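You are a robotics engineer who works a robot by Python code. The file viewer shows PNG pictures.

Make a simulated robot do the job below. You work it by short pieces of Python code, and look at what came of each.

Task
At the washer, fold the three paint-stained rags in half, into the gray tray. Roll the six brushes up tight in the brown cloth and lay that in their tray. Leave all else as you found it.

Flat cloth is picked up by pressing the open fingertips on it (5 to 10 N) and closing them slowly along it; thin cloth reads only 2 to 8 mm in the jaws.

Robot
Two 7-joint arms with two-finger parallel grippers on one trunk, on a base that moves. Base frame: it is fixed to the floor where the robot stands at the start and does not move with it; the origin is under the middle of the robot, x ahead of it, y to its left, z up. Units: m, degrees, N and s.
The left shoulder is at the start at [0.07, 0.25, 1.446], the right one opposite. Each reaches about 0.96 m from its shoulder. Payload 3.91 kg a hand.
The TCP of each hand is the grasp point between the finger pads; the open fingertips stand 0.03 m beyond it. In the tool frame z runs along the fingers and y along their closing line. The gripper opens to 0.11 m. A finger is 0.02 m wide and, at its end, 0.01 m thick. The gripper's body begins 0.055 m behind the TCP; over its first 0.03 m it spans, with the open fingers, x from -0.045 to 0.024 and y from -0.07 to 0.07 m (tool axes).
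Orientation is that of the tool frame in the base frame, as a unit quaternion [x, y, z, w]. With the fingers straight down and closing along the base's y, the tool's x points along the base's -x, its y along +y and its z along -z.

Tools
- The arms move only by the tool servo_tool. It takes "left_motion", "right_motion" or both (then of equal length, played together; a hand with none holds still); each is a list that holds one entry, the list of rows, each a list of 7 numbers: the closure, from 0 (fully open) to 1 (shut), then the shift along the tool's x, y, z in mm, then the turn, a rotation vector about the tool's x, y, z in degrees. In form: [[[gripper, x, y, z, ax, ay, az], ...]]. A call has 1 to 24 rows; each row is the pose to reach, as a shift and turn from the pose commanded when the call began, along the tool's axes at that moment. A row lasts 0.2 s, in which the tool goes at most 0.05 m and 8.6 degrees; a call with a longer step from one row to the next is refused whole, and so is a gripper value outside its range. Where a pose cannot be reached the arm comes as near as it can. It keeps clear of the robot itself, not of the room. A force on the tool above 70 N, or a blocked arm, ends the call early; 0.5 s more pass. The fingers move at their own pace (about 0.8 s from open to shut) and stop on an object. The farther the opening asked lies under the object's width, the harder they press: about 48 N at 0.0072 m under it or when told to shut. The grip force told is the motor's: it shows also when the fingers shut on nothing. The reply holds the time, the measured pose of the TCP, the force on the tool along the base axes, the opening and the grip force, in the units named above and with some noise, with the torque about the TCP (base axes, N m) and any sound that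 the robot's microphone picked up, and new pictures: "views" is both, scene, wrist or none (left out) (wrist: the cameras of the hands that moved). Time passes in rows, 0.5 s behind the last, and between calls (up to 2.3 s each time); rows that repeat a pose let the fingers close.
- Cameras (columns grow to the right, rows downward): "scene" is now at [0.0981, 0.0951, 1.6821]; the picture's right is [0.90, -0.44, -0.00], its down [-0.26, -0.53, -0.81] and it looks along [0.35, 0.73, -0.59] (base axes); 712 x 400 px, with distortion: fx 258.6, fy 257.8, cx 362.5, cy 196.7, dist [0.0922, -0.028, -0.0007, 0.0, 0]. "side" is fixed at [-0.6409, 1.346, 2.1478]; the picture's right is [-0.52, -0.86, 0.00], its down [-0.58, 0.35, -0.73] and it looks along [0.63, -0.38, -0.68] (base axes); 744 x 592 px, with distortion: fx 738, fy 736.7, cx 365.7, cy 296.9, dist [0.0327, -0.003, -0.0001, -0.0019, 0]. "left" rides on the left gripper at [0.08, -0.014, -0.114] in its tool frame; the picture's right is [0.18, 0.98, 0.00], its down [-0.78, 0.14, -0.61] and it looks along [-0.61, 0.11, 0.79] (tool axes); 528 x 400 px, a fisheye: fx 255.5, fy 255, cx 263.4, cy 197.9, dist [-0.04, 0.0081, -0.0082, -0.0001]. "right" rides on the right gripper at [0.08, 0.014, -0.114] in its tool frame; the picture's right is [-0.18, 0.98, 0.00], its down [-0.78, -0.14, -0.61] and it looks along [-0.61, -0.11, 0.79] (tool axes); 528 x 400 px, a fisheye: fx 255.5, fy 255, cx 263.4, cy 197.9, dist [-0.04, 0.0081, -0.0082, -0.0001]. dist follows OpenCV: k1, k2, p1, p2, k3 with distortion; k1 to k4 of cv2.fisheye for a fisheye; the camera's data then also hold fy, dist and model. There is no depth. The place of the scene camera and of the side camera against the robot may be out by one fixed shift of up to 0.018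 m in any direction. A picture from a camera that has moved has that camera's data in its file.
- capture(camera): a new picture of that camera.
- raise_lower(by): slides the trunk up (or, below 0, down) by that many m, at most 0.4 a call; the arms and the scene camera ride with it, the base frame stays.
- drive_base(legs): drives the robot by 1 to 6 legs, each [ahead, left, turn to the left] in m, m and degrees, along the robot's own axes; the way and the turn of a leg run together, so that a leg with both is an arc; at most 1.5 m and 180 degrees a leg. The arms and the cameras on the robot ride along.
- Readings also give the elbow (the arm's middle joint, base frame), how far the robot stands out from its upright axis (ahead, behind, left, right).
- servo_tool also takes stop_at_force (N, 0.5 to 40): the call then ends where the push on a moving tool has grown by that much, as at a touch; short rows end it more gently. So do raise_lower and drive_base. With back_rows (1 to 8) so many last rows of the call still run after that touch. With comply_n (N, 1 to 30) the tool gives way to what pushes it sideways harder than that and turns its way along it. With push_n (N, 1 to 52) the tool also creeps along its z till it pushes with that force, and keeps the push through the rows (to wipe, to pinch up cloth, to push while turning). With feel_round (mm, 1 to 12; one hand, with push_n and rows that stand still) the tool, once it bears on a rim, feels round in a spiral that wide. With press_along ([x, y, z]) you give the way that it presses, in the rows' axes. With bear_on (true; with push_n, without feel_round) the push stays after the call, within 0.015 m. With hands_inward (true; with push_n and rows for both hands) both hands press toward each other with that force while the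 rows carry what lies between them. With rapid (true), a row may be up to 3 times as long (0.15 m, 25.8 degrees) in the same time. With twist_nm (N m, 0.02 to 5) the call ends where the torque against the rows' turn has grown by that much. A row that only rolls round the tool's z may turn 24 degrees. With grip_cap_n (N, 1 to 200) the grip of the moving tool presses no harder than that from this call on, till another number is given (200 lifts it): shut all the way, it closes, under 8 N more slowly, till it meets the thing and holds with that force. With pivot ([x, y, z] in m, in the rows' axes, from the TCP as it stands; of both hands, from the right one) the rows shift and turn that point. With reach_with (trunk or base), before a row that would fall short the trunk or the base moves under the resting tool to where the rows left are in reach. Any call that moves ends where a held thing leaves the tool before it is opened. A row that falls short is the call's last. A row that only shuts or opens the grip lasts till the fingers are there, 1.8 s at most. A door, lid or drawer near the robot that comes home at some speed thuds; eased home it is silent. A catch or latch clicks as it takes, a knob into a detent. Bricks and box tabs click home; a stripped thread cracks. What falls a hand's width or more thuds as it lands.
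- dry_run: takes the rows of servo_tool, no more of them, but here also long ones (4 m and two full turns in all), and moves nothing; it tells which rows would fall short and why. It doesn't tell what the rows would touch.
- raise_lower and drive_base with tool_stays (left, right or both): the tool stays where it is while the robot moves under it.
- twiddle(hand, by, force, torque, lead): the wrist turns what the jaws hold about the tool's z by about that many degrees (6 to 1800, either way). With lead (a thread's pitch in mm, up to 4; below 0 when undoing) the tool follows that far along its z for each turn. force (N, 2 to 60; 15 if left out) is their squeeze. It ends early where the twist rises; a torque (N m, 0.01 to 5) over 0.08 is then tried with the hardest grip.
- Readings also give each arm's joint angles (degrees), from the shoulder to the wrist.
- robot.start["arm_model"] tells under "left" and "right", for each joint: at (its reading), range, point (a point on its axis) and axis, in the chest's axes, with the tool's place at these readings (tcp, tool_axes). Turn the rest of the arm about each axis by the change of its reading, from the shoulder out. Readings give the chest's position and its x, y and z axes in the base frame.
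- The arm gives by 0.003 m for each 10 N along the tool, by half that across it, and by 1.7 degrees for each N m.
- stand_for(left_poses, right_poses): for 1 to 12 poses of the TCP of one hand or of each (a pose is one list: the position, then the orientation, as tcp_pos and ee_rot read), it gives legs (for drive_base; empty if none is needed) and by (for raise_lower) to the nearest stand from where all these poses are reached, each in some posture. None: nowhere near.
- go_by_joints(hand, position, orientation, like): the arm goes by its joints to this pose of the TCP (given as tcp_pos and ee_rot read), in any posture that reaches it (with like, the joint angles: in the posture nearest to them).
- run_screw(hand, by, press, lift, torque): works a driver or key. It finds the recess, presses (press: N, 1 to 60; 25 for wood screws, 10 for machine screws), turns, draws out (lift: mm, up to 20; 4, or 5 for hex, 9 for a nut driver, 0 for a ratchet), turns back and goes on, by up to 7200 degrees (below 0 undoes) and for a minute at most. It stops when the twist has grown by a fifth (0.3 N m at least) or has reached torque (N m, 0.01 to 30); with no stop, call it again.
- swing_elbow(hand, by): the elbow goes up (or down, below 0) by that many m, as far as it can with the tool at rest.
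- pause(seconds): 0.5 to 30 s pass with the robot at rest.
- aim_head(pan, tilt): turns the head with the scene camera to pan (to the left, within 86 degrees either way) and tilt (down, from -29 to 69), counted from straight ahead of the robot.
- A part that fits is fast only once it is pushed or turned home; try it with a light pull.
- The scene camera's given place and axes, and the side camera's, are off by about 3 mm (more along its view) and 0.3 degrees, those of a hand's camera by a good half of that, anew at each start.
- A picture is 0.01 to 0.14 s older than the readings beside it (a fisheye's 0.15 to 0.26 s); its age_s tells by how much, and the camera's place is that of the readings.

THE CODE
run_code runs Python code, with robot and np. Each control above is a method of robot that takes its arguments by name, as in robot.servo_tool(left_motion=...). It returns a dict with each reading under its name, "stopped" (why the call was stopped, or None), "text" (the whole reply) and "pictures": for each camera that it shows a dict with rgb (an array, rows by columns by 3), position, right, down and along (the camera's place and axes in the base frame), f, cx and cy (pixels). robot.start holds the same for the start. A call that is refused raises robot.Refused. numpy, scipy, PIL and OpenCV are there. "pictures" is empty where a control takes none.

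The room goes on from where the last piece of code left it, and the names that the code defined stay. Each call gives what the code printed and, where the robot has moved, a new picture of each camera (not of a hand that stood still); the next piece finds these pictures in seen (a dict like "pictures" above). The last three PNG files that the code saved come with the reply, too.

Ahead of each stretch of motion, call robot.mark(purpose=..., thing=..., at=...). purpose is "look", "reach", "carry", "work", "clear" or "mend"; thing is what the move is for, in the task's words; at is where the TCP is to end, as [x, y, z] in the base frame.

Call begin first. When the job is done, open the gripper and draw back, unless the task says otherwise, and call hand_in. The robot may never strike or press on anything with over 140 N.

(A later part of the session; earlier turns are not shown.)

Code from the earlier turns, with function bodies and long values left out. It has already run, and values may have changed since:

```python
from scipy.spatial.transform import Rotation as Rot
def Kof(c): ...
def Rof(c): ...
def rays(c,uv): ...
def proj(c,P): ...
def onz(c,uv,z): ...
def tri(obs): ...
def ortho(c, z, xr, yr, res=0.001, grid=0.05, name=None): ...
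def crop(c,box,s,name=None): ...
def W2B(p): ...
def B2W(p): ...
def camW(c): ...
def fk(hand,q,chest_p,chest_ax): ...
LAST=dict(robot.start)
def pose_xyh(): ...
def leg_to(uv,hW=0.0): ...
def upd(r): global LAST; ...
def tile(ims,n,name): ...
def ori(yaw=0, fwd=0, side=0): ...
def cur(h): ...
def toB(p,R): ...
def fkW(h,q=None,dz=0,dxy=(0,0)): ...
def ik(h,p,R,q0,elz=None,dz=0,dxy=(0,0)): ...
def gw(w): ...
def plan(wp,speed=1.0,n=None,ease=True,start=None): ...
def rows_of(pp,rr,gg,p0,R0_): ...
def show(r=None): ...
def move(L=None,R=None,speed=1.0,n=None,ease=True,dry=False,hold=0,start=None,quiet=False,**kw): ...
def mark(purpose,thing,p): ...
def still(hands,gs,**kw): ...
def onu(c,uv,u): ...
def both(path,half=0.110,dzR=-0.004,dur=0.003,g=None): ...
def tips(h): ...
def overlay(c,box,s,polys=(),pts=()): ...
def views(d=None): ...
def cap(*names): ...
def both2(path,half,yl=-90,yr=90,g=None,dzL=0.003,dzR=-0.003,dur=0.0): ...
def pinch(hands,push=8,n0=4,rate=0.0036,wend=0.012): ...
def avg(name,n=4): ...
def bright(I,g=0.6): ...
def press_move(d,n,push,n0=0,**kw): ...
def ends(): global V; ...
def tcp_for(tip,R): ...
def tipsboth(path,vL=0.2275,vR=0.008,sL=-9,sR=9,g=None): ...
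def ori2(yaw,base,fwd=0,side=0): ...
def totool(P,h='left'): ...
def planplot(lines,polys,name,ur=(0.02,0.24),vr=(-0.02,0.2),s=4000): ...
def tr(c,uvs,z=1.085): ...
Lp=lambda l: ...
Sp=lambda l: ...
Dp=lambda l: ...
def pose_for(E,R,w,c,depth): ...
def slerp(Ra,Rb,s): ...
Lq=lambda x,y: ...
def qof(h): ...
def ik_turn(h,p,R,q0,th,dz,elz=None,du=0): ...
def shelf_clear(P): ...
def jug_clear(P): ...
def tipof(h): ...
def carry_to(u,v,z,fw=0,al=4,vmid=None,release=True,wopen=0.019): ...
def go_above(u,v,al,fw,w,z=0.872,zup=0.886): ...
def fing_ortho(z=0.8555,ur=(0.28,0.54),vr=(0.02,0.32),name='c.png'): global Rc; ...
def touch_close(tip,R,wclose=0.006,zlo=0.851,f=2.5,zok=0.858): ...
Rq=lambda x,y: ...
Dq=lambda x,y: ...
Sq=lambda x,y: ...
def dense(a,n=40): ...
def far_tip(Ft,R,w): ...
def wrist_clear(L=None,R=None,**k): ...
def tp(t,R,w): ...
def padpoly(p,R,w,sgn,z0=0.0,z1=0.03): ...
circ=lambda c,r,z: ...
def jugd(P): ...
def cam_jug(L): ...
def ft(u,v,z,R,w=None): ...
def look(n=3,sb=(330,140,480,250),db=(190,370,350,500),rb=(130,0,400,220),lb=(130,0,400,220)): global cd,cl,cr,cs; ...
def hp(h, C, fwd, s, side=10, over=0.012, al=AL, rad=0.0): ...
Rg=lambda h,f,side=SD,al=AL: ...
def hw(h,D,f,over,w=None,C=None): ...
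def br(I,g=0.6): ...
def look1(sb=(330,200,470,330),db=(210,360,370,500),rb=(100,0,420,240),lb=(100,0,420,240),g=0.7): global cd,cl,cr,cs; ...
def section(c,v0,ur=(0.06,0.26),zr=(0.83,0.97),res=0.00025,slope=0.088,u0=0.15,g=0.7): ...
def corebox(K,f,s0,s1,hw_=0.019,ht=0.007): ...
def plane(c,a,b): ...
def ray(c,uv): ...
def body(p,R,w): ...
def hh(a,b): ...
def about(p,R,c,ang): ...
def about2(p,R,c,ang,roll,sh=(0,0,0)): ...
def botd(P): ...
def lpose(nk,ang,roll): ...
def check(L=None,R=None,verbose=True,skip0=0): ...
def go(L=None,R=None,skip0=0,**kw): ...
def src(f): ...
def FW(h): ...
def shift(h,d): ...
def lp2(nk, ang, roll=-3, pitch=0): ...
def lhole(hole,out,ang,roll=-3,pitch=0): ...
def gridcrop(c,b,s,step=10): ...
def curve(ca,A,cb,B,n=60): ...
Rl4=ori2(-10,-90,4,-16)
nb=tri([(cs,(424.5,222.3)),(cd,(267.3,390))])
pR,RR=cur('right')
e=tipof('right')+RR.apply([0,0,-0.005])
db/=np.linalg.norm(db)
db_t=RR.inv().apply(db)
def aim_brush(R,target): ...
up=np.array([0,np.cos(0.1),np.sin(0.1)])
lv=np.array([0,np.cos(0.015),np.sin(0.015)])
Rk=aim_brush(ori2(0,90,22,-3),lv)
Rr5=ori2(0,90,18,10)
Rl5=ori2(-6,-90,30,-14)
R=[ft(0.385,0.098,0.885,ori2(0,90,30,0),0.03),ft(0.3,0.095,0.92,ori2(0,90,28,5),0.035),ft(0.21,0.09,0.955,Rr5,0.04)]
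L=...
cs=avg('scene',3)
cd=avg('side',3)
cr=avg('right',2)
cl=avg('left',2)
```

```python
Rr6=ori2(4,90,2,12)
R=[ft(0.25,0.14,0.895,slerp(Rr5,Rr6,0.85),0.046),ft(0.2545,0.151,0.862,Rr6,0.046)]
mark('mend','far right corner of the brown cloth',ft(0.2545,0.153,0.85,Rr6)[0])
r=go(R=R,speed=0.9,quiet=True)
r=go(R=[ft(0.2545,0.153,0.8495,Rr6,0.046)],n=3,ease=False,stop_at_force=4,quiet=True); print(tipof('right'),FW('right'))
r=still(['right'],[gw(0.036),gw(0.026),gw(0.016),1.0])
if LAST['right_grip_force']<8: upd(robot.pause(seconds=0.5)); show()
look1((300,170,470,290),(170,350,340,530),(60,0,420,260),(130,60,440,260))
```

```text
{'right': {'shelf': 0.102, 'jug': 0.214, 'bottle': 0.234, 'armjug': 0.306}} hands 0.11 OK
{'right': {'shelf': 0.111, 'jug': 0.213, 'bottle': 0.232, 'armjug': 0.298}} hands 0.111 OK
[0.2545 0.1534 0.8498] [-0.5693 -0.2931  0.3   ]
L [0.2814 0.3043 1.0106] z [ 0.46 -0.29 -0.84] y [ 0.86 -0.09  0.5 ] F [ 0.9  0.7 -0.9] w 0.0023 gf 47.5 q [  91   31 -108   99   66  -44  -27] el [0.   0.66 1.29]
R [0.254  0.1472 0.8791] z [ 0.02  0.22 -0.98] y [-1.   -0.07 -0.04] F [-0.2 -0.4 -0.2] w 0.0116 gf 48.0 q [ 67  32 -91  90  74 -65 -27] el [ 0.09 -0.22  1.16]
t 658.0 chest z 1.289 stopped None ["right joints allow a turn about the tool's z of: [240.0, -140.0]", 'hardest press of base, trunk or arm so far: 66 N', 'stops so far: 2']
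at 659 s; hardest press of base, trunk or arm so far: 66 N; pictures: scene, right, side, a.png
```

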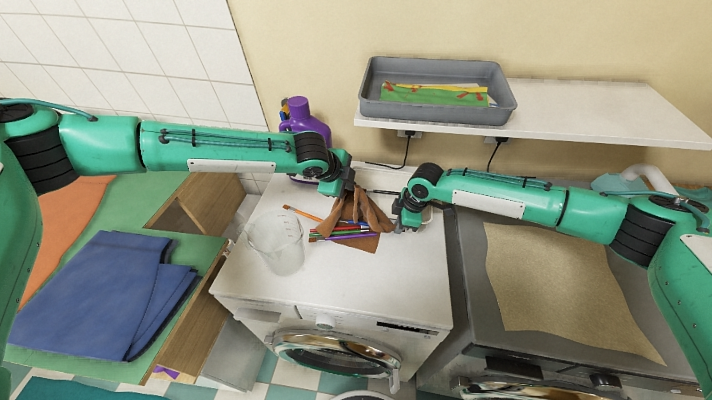

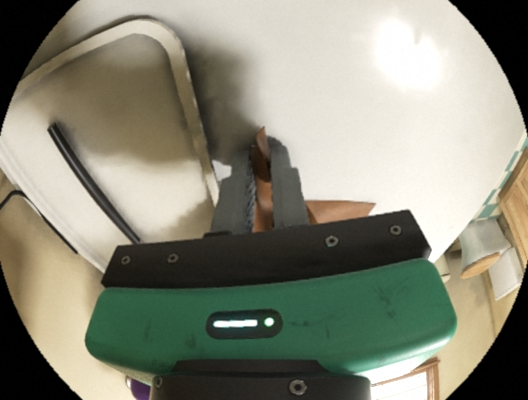

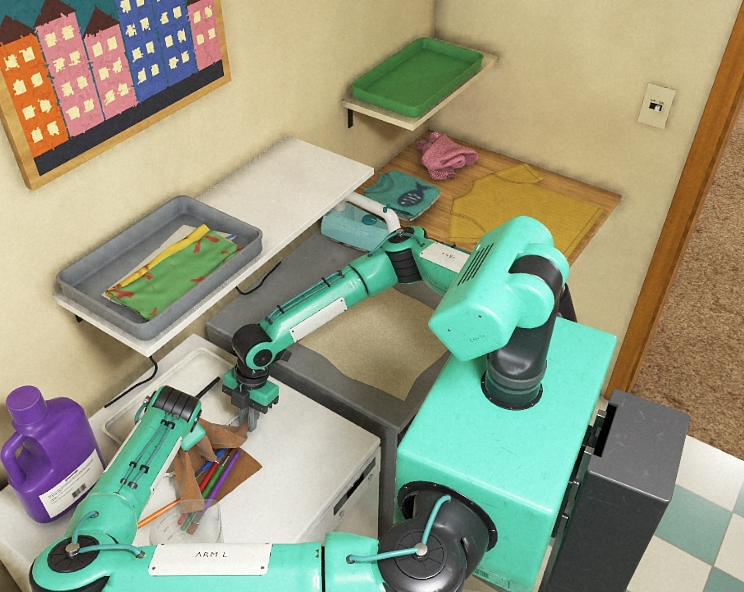

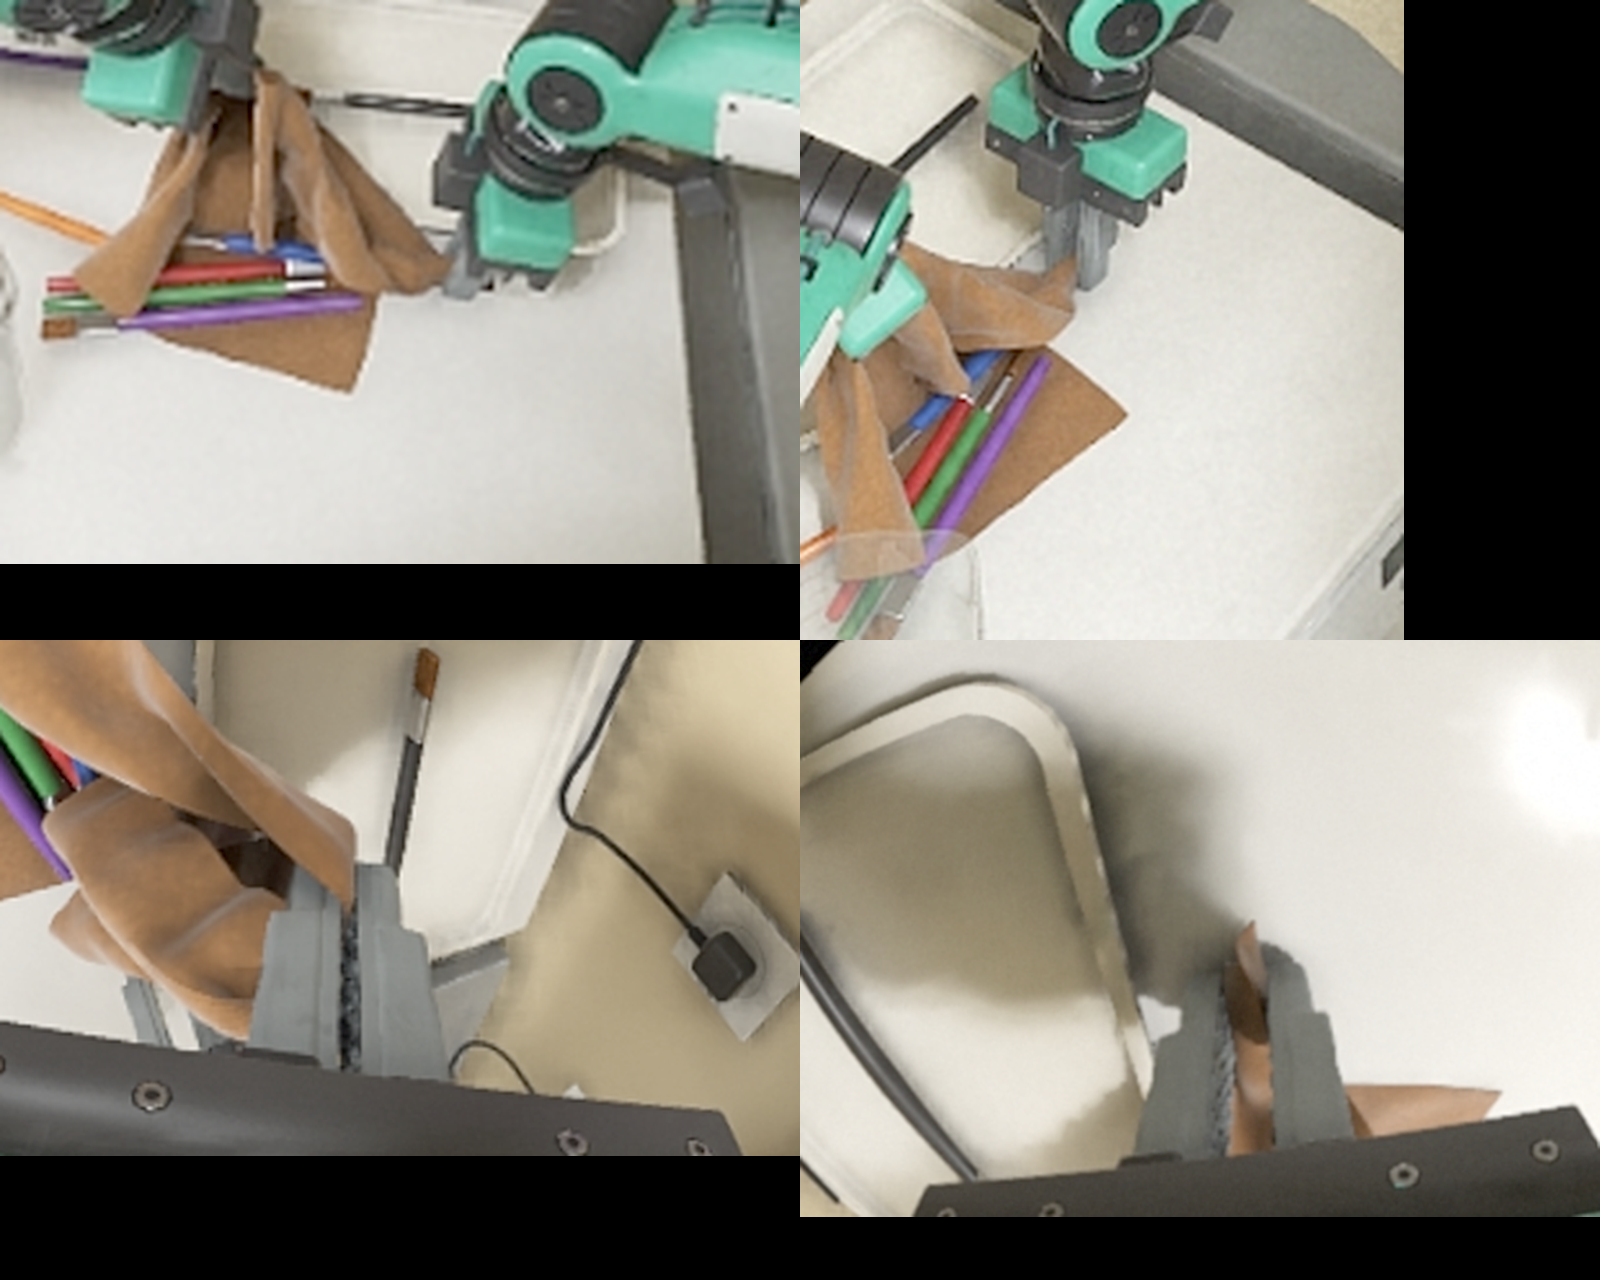

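```python
mark('mend','far right corner of the brown cloth',ft(0.2545,0.158,0.865,Rr6)[0])
r=still(['right'],[gw(0.019)])
r=go(R=[ft(0.2545,0.157,0.8645,Rr6,0.019)],n=2,ease=False,quiet=True)
c1=avg('right',1); c2=avg('side',1); c3=avg('scene',1)
tile([gridcrop(c1,(200,100,330,240),5),gridcrop(c2,(195,395,275,470),9),gridcrop(c3,(340,195,420,250),8)],3,'a.png')
```

```text
L [0.2814 0.3042 1.0106] z [ 0.46 -0.29 -0.84] y [ 0.86 -0.09  0.5 ] F [ 0.7  0.6 -1. ] w 0.0023 gf 47.6 q [  91   31 -108   99   66  -44  -27] el [0.   0.66 1.29]
R [0.2541 0.1472 0.8791] z [ 0.02  0.22 -0.98] y [-1.   -0.07 -0.04] F [-0.2 -0.4  0. ] w 0.0186 gf 0.1 q [ 67  32 -91  90  74 -65 -27] el [ 0.09 -0.22  1.16]
t 659.2 chest z 1.289 stopped None ["right joints allow a turn about the tool's z of: [240.0, -140.0]", 'hardest press of base, trunk or arm so far: 66 N', 'stops so far: 2']
{'right': {'shelf': 0.105, 'jug': 0.209, 'bottle': 0.228, 'armjug': 0.297}} hands 0.104 OK
at 660 s; hardest press of base, trunk or arm so far: 66 N; pictures: scene, right, side
```

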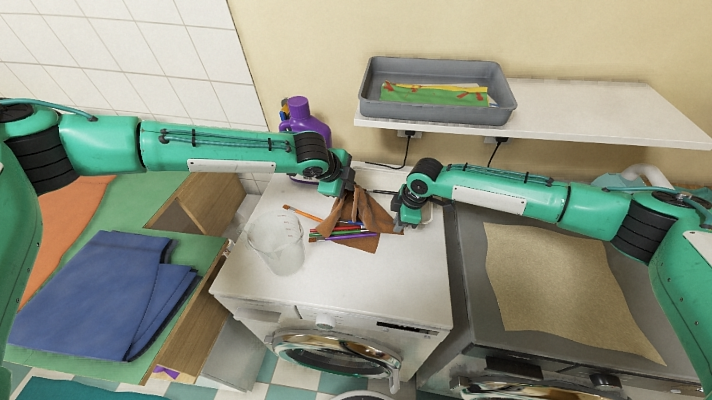

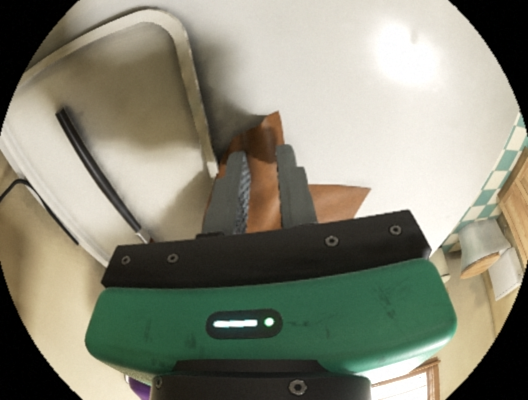

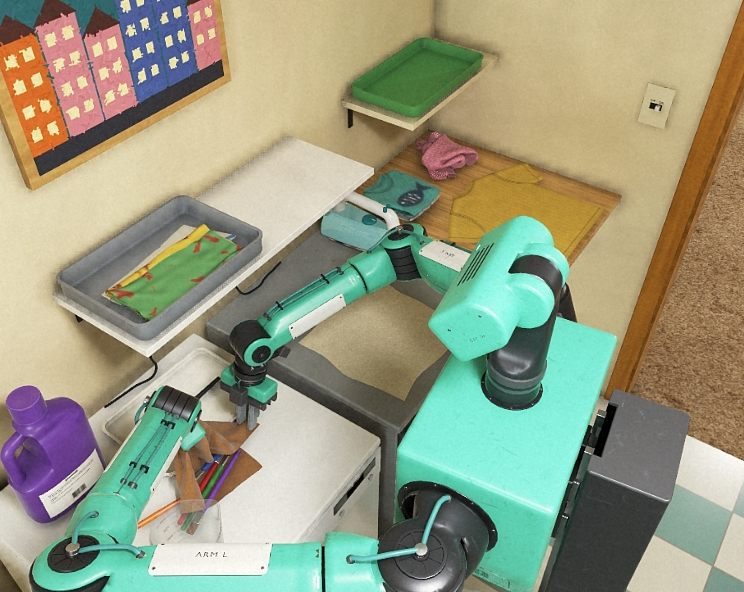

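```python
L=[tp((0.286,0.312,1.008),Rl5,None)]
Rr7=ori2(0,90,6,2)
R=[ft(0.2545,0.148,0.878,Rr7,0.03)]
mark('mend','blue brush',ft(0.255,0.15,0.85,Rr7)[0])
r=go(L=L,R=R,n=4)
cs=avg('scene',2); cd=avg('side',2); cr=avg('right',2)
tile([gridcrop(cr,(200,70,350,240),4.2),gridcrop(cd,(175,395,275,535),5.5),gridcrop(cs,(300,185,420,260),5.3)],3,'a.png')
```

```text
{'left': {'shelf': 0.09, 'jug': 0.056, 'bottle': 0.091, 'armjug': 0.179}, 'right': {'shelf': 0.107, 'jug': 0.199, 'bottle': 0.228, 'armjug': 0.276}} hands 0.108 OK
L [0.2723 0.3201 1.0323] z [ 0.46 -0.29 -0.84] y [ 0.86 -0.09  0.5 ] F [ 0.9  0.7 -1.1] w 0.0023 gf 47.6 q [  93   33 -109  102   68  -45  -28] el [-0.01  0.67  1.3 ]
R [0.2521 0.1474 0.9074] z [ 0.11  0.03 -0.99] y [-0.99 -0.   -0.11] F [-0.3 -0.4 -0.4] w 0.0287 gf 0.1 q [ 72  29 -94  93  67 -75 -15] el [ 0.11 -0.2   1.18]
t 662.1 chest z 1.2898 stopped None ["left joints allow a turn about the tool's z of: [160.0, -260.0]", "right joints allow a turn about the tool's z of: [240.0, -160.0]", 'hardest press of base, trunk or arm so far: 66 N', 'stops so far: 2']
at 663 s; hardest press of base, trunk or arm so far: 66 N; pictures: scene, right, left, side, a.png
```

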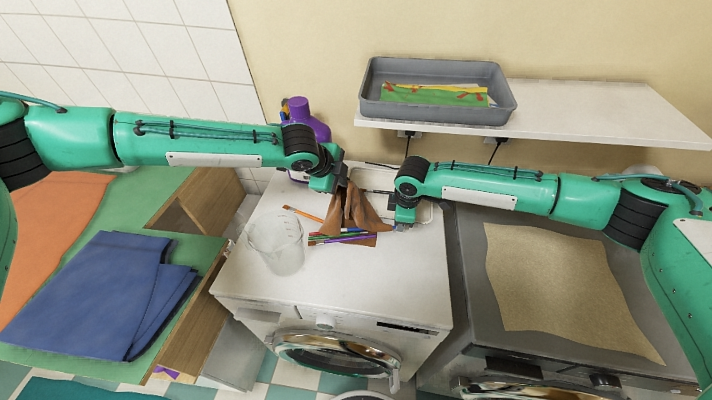

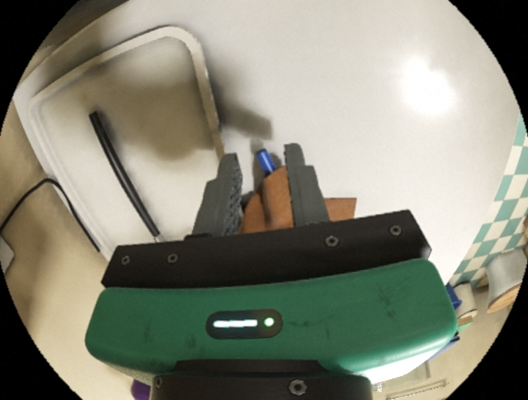

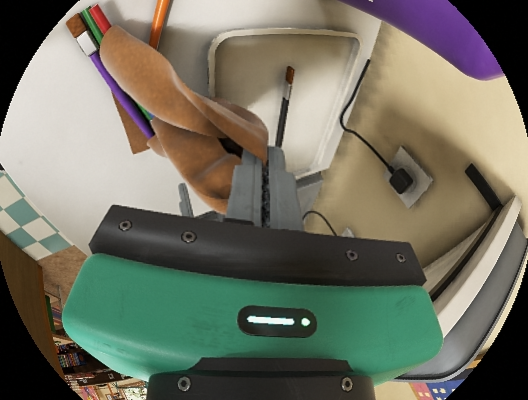

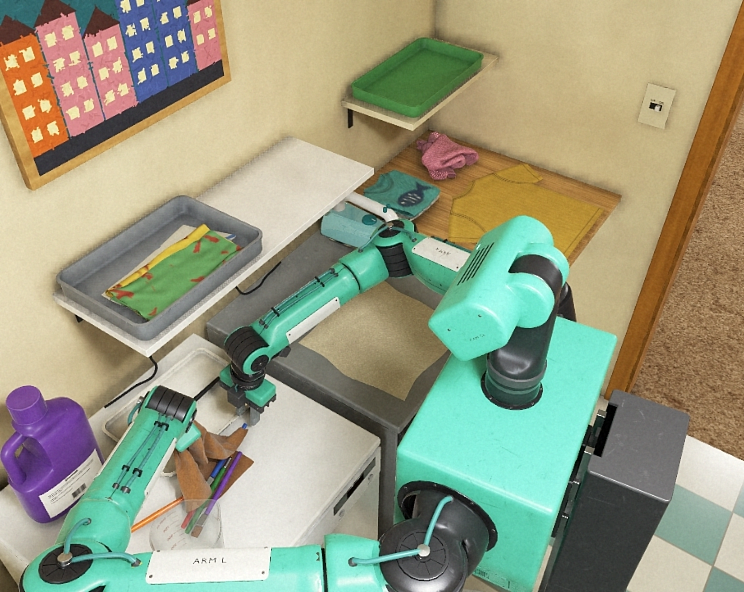

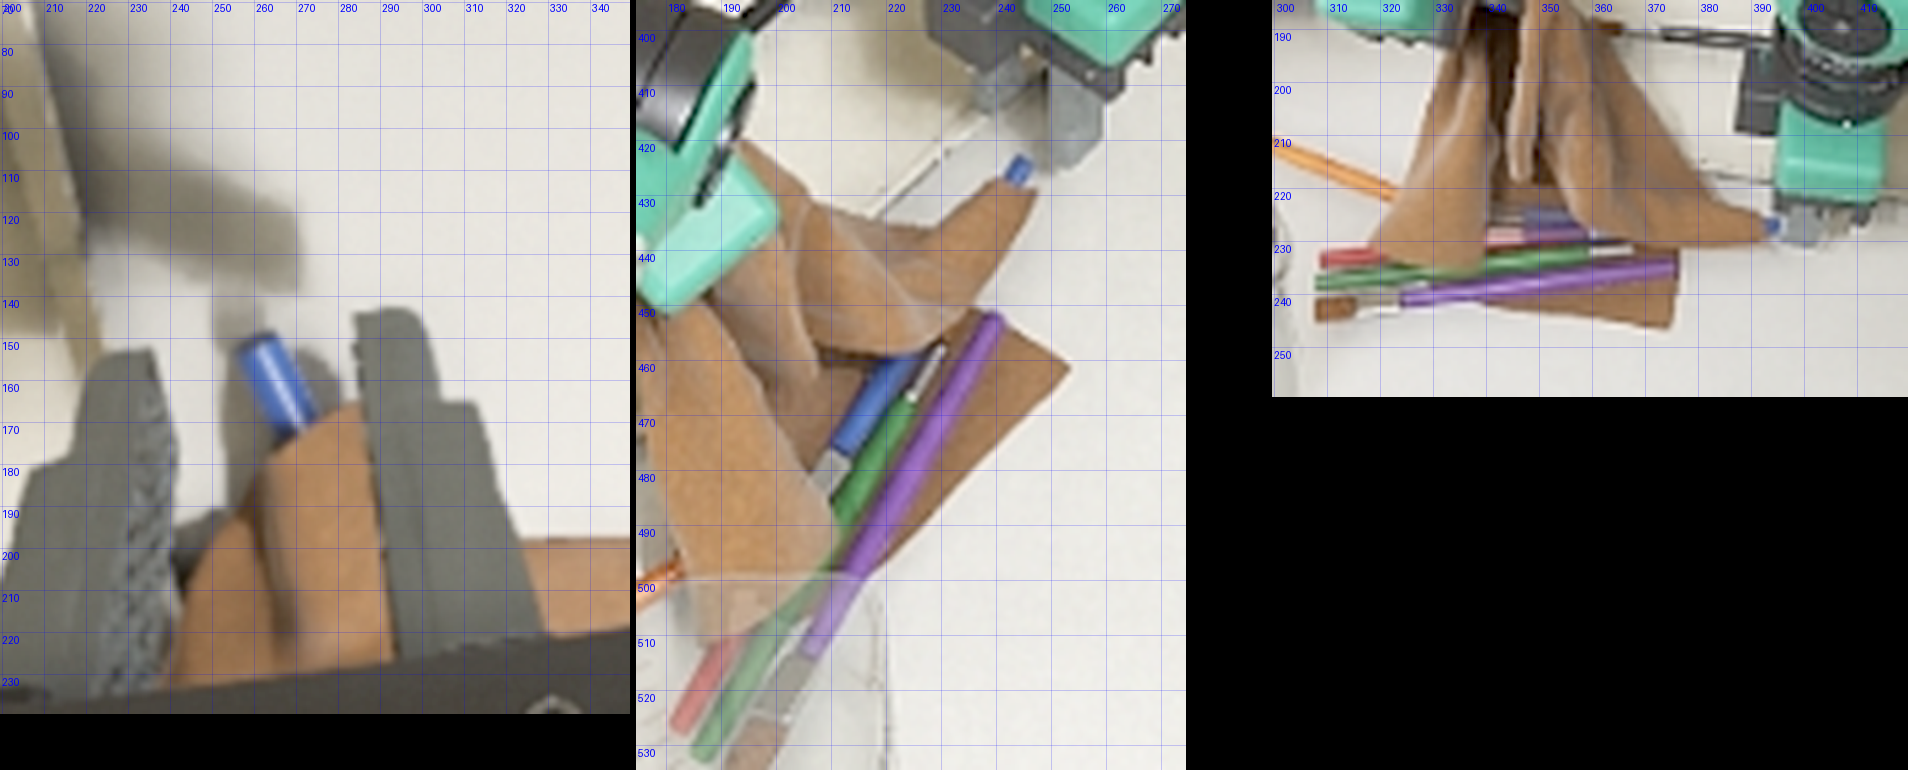

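```python
e=tri([(cr,(260,150.5)),(cd,(245,423.3))]); print(e)
e2=tri([(cr,(270,172)),(cd,(242.7,428.3))]); print(e2)
print('neck',tri([(cs,(347,226.5)),(cd,(211.5,476.5))]))
print('corner',tri([(cr,(284,165)),(cd,(247.5,429.3))]))
print('purple',tri([(cs,(376,235)),(cd,(240,451.5))]),tri([(cs,(308,243)),(cd,(195,536))]))
```

```text
(array([0.2645, 0.1534, 0.8582]), [0.0034, 0.0034])
(array([0.2581, 0.1688, 0.8632]), [0.0021, 0.0021])
neck (array([0.2225, 0.3019, 0.8837]), [0.0021, 0.0021])
corner (array([0.2477, 0.1645, 0.8626]), [0.0027, 0.0027])
purple (array([0.226 , 0.2153, 0.8586]), [0.0016, 0.0016]) (array([0.1689, 0.4061, 0.8599]), [0.0005, 0.0005])
at 663 s; hardest press of base, trunk or arm so far: 66 N; pictures: none, as the robot has not moved
```

```python
print('black',onz(cr,(93,113),0.857),onz(cr,(156,238),0.857))
Rr7=ori2(15,90,4,6)
mark('mend','blue brush',ft(0.2615,0.1535,0.851,Rr7)[0])
r=go(R=[ft(0.2615,0.151,0.866,Rr7,0.026),ft(0.2615,0.1535,0.851,Rr7,0.026)],n=5,ease=False,quiet=True)
r=still(['right'],[1.0])
if LAST['right_grip_force']<8: upd(robot.pause(seconds=0.5)); show()
Ra=ori2(10,90,8,4); Rb_=ori2(5,90,14,2)
R=[ft(0.272,0.10,0.858,Ra),ft(0.281,0.03,0.872,Rb_),ft(0.287,-0.045,0.886,Rb_)]
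mark('mend','blue brush',R[-1][0])
if 0.009<LAST['right_grip_width']<0.0125: r=go(R=R,speed=0.6)
look1((300,170,490,290),(170,340,340,540),(60,0,420,260),(130,60,440,260))
```

```text
black [[0.3948 0.0908 0.857 ]] [[0.4002 0.246  0.857 ]]
{'right': {'shelf': 0.1, 'jug': 0.203, 'bottle': 0.213, 'armjug': 0.277}} hands 0.114 OK
L [0.2723 0.3201 1.0323] z [ 0.46 -0.29 -0.84] y [ 0.86 -0.09  0.5 ] F [ 0.8  0.7 -1.2] w 0.0023 gf 47.9 q [  93   33 -109  102   68  -45  -28] el [-0.01  0.67  1.3 ]
R [0.2604 0.1499 0.8805] z [ 0.04  0.12 -0.99] y [-0.96 -0.26 -0.07] F [-0.3 -0.4 -0.2] w 0.0107 gf 47.5 q [ 70  29 -94  88  73 -69 -36] el [ 0.1  -0.2   1.17]
t 664.7 chest z 1.2897 stopped None ["right joints allow a turn about the tool's z of: [260.0, -130.0]", 'hardest press of base, trunk or arm so far: 66 N', 'stops so far: 2']
{'right': {'shelf': 0.111, 'jug': 0.23, 'bottle': 0.236, 'armjug': 0.306}} hands 0.139 OK
L [0.2724 0.3194 1.0324] z [ 0.46 -0.29 -0.84] y [ 0.86 -0.09  0.5 ] F [ 0.7  0.7 -1.1] w 0.0023 gf 48.0 q [  93   33 -109  102   68  -45  -28] el [-0.01  0.67  1.3 ]
R [ 0.2801 -0.0474  0.9154] z [ 0.24  0.05 -0.97] y [-0.97 -0.09 -0.24] F [-0.2 -0.1 -0.4] w 0.0107 gf 48.1 q [ 72  54 -94 102  64 -64 -33] el [ 0.03 -0.35  1.21]
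t 667.6 chest z 1.2893 stopped None ["right joints allow a turn about the tool's z of: [280.0, -140.0]", 'hardest press of base, trunk or arm so far: 66 N', 'stops so far: 2']
at 668 s; hardest press of base, trunk or arm so far: 66 N; pictures: scene, right, side, a.png
```

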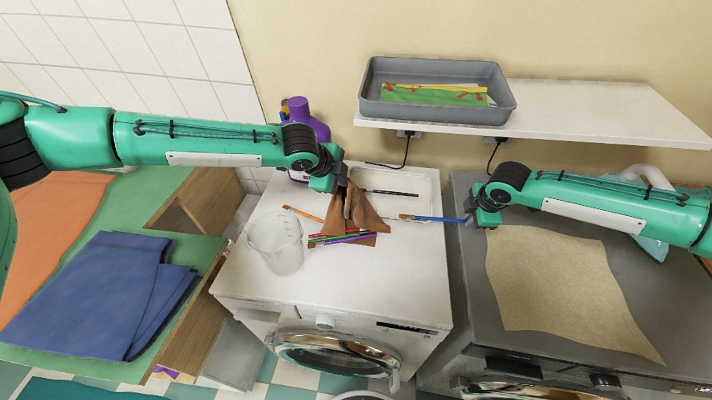

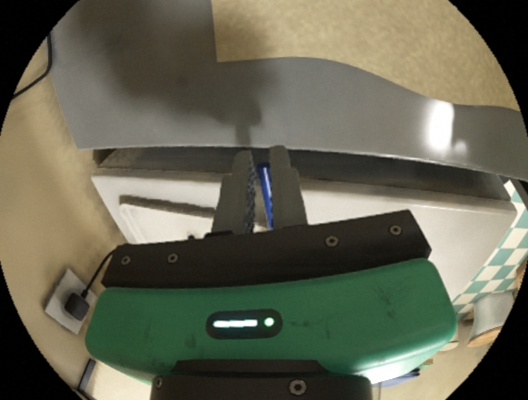

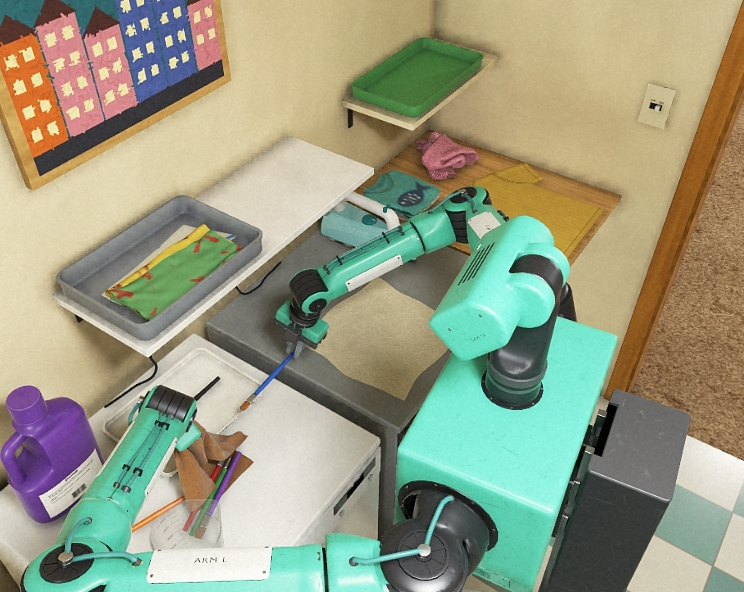

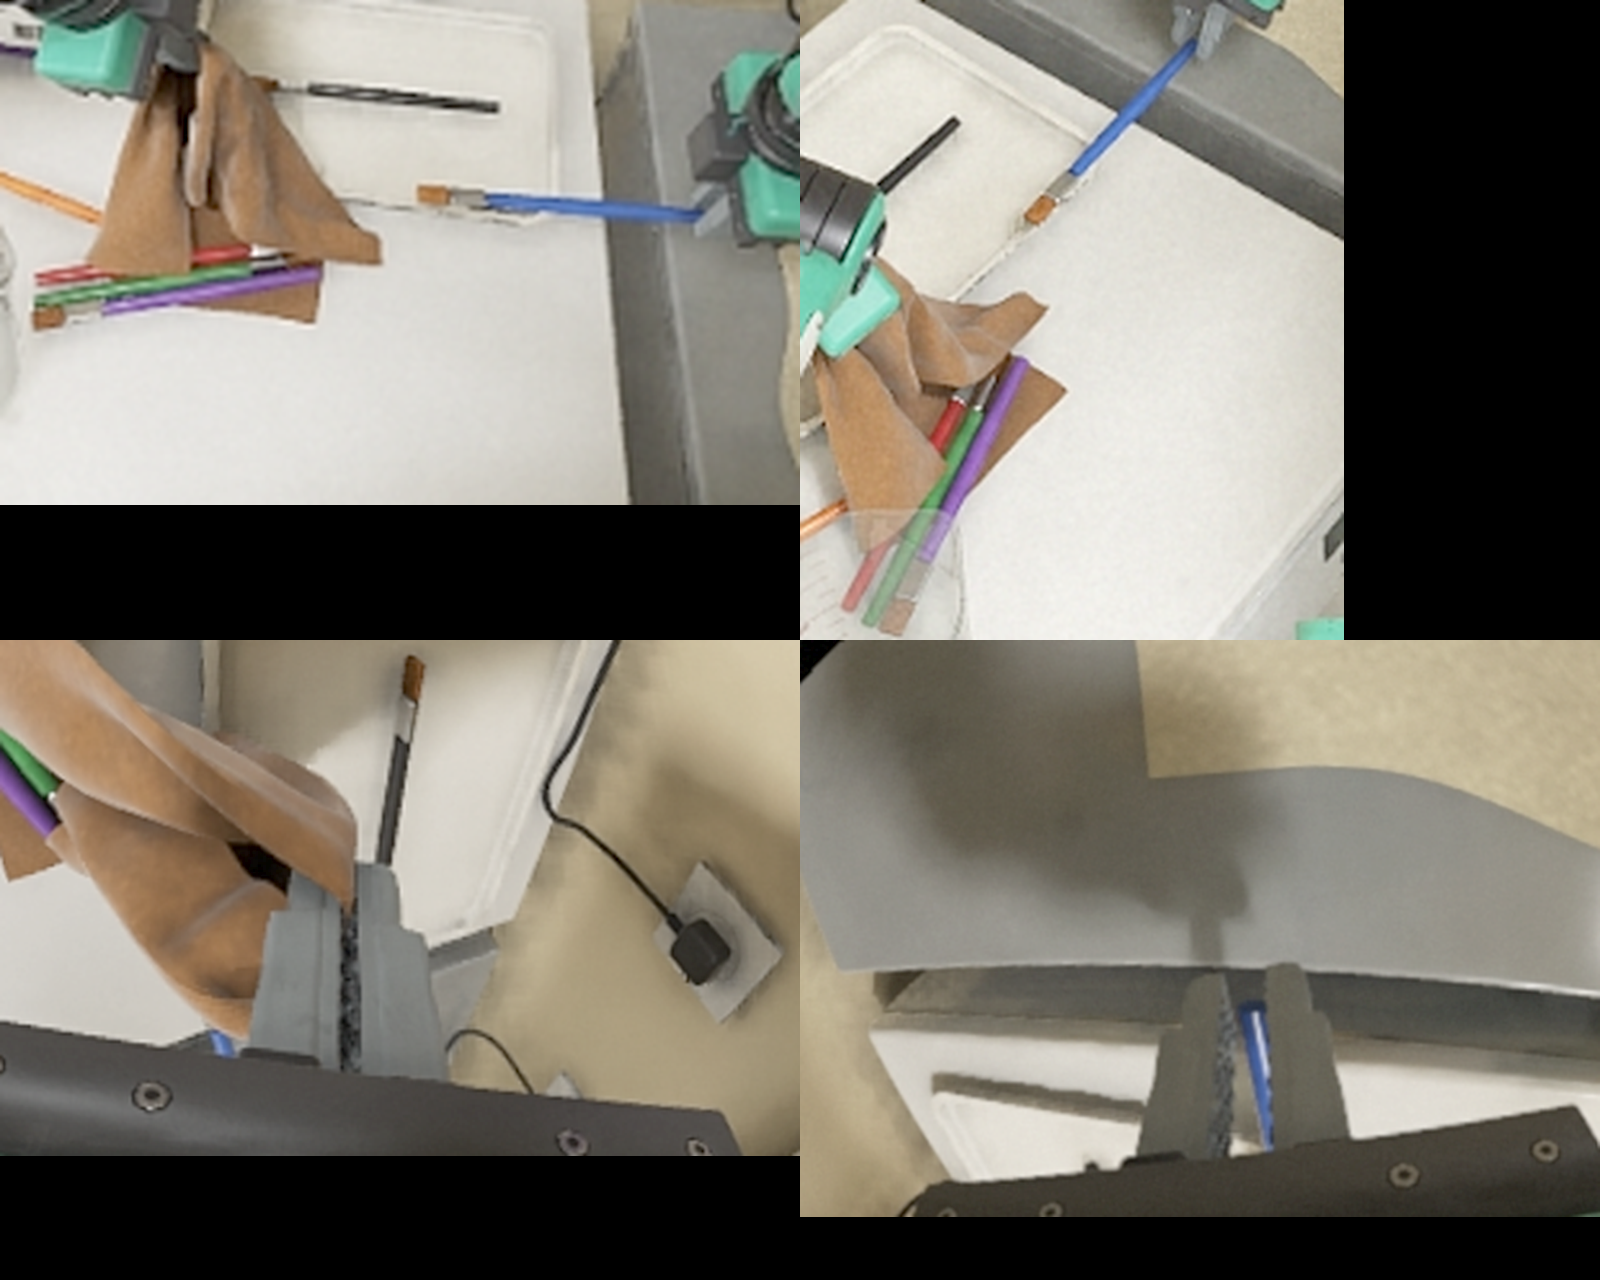

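```python
hb=tri([(cs,(399.3,216.3)),(cd,(242,409))]); eb=tri([(cs,(466.5,221)),(cd,(293,354))]); print(hb,eb,tipof('right'))
pR,RR=cur('right'); e=tipof('right')+RR.apply([0,0,-0.006]); db=(hb[0]-[0,0,0.003]-e); db/=np.linalg.norm(db); 
db_t=RR.inv().apply(db); db_t[1]=0; db_t/=np.linalg.norm(db_t); print(db,db_t)
lv=np.array([0.018,np.cos(0.015),np.sin(0.015)]); lv/=np.linalg.norm(lv)
Rk=aim_brush(ori2(0,90,20,-3),lv); print(Rk.as_matrix().round(2))
R=[ft(0.34,-0.02,0.892,aim_brush(ori2(0,90,26,-3),up)),ft(0.378,0.05,0.888,aim_brush(ori2(0,90,30,-3),up)),ft(0.382,0.078,0.87,aim_brush(ori2(0,90,25,-3),lv))]
mark('mend','blue brush, parked in the tray',ft(0.382,0.079,0.856,Rk)[0])
r=go(R=R,speed=0.9,quiet=True)
r=go(R=[ft(0.382,0.079,0.8565,Rk)],n=3,ease=False,stop_at_force=4,quiet=True); print(tipof('right'))
r=go(R=[ft(0.382,0.079,0.859,Rk,0.024)],n=2,ease=False,quiet=True)
Rr6=ori2(12,90,2,12)
R=[ft(0.372,0.078,0.885,ori2(0,90,28,0),0.028),ft(0.31,0.11,0.905,ori2(4,90,20,5),0.036),ft(0.25,0.165,0.89,slerp(Rr5,Rr6,0.9),0.046)]
mark('mend','far right corner of the brown cloth',ft(0.25,0.185,0.85,Rr6)[0])
r=go(R=R,speed=0.9)
cs=avg('scene',2); cd=avg('side',2); cr=avg('right',2)
tile([gridcrop(cr,(200,70,350,240),4.2),gridcrop(cd,(175,370,275,535),5),gridcrop(cs,(300,175,430,260),5)],3,'a.png')
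```

```text
(array([0.2706, 0.1524, 0.9022]), [0.0015, 0.0015]) (array([ 0.2903, -0.0415,  0.8892]), [0.0008, 0.0008]) [ 0.2872 -0.0458  0.8863]
[-0.0762  0.9965  0.0357] [-1.      0.     -0.0016]
[[-0.02 -0.94  0.34]
 [-1.    0.02  0.01]
 [-0.01 -0.34 -0.94]]
{'right': {'shelf': 0.089, 'jug': 0.293, 'bottle': 0.263, 'armjug': 0.341}} hands 0.173 OK
{'right': {'shelf': 0.082, 'jug': 0.294, 'bottle': 0.261, 'armjug': 0.349}} hands 0.175 OK
[0.3821 0.0789 0.8568]
{'right': {'shelf': 0.082, 'jug': 0.296, 'bottle': 0.261, 'armjug': 0.352}} hands 0.177 OK
{'right': {'shelf': 0.084, 'jug': 0.2, 'bottle': 0.217, 'armjug': 0.299}} hands 0.109 OK
L [0.2722 0.3197 1.0325] z [ 0.46 -0.29 -0.84] y [ 0.86 -0.09  0.5 ] F [ 0.5  0.6 -1.1] w 0.0023 gf 48.3 q [  93   33 -109  102   68  -45  -28] el [-0.01  0.67  1.3 ]
R [0.2498 0.1596 0.9197] z [ 0.02  0.22 -0.98] y [-0.98 -0.18 -0.06] F [-0.2 -0.4 -0.4] w 0.0458 gf 0.0 q [ 70  32 -90  93  76 -69 -31] el [ 0.1  -0.22  1.17]
t 674.1 chest z 1.2902 stopped None ["right joints allow a turn about the tool's z of: [210.0, -140.0]", 'hardest press of base, trunk or arm so far: 66 N', 'stops so far: 2']
at 674 s; hardest press of base, trunk or arm so far: 66 N; pictures: scene, right, side, a.png
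```

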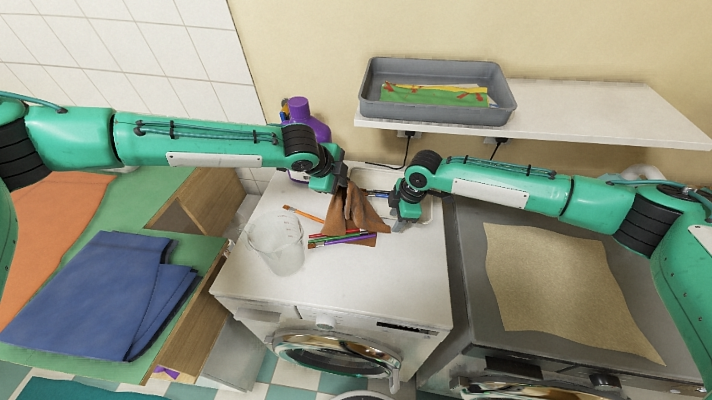

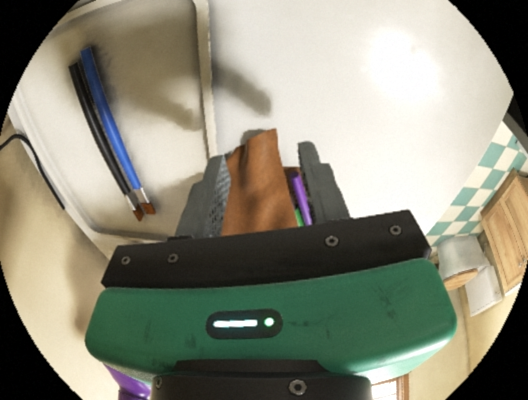

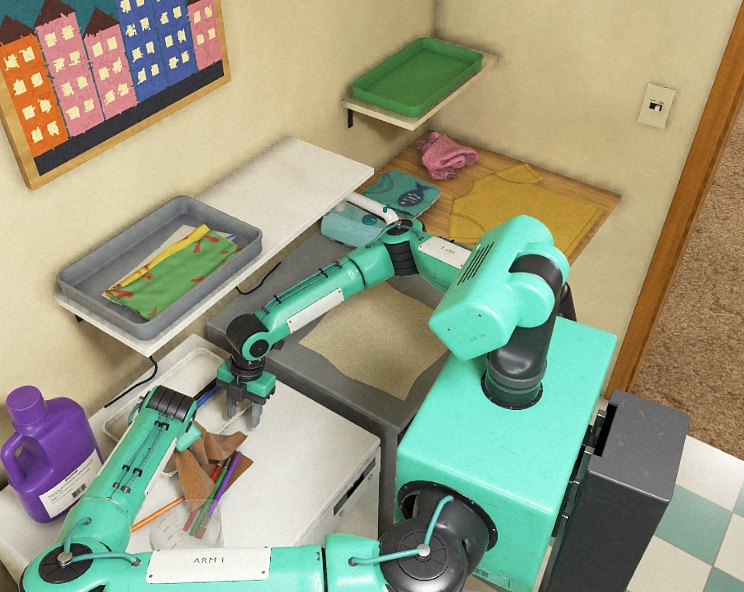

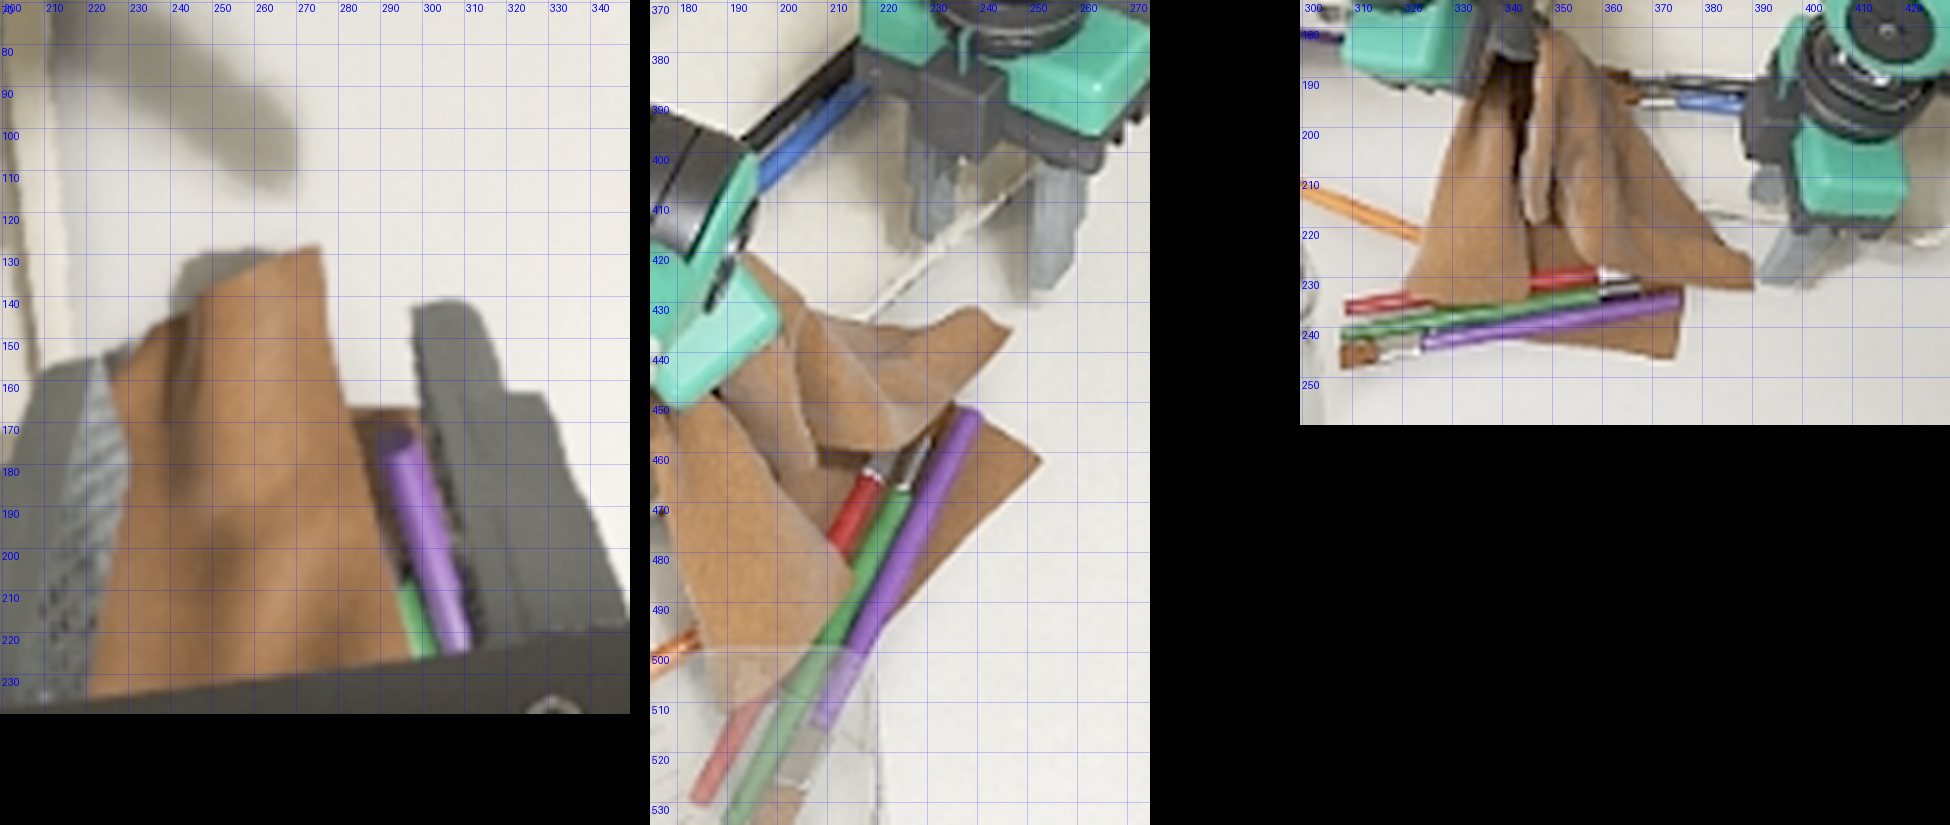

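```python
print(tri([(cr,(275.5,128)),(cd,(247,435.5))]),tri([(cr,(246,139)),(cd,(240,431))]),onz(cr,(275.5,128),0.85),onz(cr,(283,170),0.85),onz(cr,(226,156),0.85))
mark('mend','far right corner of the brown cloth',ft(0.257,0.19,0.85,Rr6)[0])
Rr6=ori2(10,90,1,10)
r=go(R=[ft(0.256,0.183,0.864,Rr6,0.046),ft(0.257,0.188,0.8485,Rr6,0.046)],n=5,ease=False,stop_at_force=5,quiet=True); print(tipof('right'),FW('right'))
r=still(['right'],[gw(0.036),gw(0.026),gw(0.016),1.0])
if LAST['right_grip_force']<8: upd(robot.pause(seconds=0.5)); show()
look1((300,170,470,290),(170,350,340,530),(60,0,420,260),(130,60,440,260))
```

```text
(array([0.2454, 0.1702, 0.8492]), [0.003, 0.003]) (array([0.2649, 0.1742, 0.8562]), [0.0003, 0.0003]) [[0.2429 0.1677 0.85  ]] [[0.2344 0.2126 0.85  ]] [[0.2835 0.1975 0.85  ]]
{'right': {'shelf': 0.096, 'jug': 0.181, 'bottle': 0.189, 'armjug': 0.267}} hands 0.09 OK
[0.2568 0.1873 0.8481] [-0.5212 -1.4101  1.5   ]
L [0.2723 0.32   1.0325] z [ 0.46 -0.29 -0.84] y [ 0.86 -0.09  0.5 ] F [ 0.8  0.5 -0.8] w 0.0023 gf 48.0 q [  93   33 -109  102   68  -45  -28] el [-0.01  0.67  1.3 ]
R [0.2572 0.1829 0.8779] z [-0.02  0.17 -0.99] y [-0.98 -0.18 -0.02] F [-0.2 -0.4 -0.1] w 0.007 gf 8.1 q [ 69  26 -92  84  76 -68 -33] el [ 0.11 -0.18  1.16]
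t 683.0 chest z 1.2896 stopped None ["right joints allow a turn about the tool's z of: [210.0, -140.0]", 'hardest press of base, trunk or arm so far: 66 N', 'stops so far: 2']
at 683 s; hardest press of base, trunk or arm so far: 66 N; pictures: scene, right, side, a.png
```

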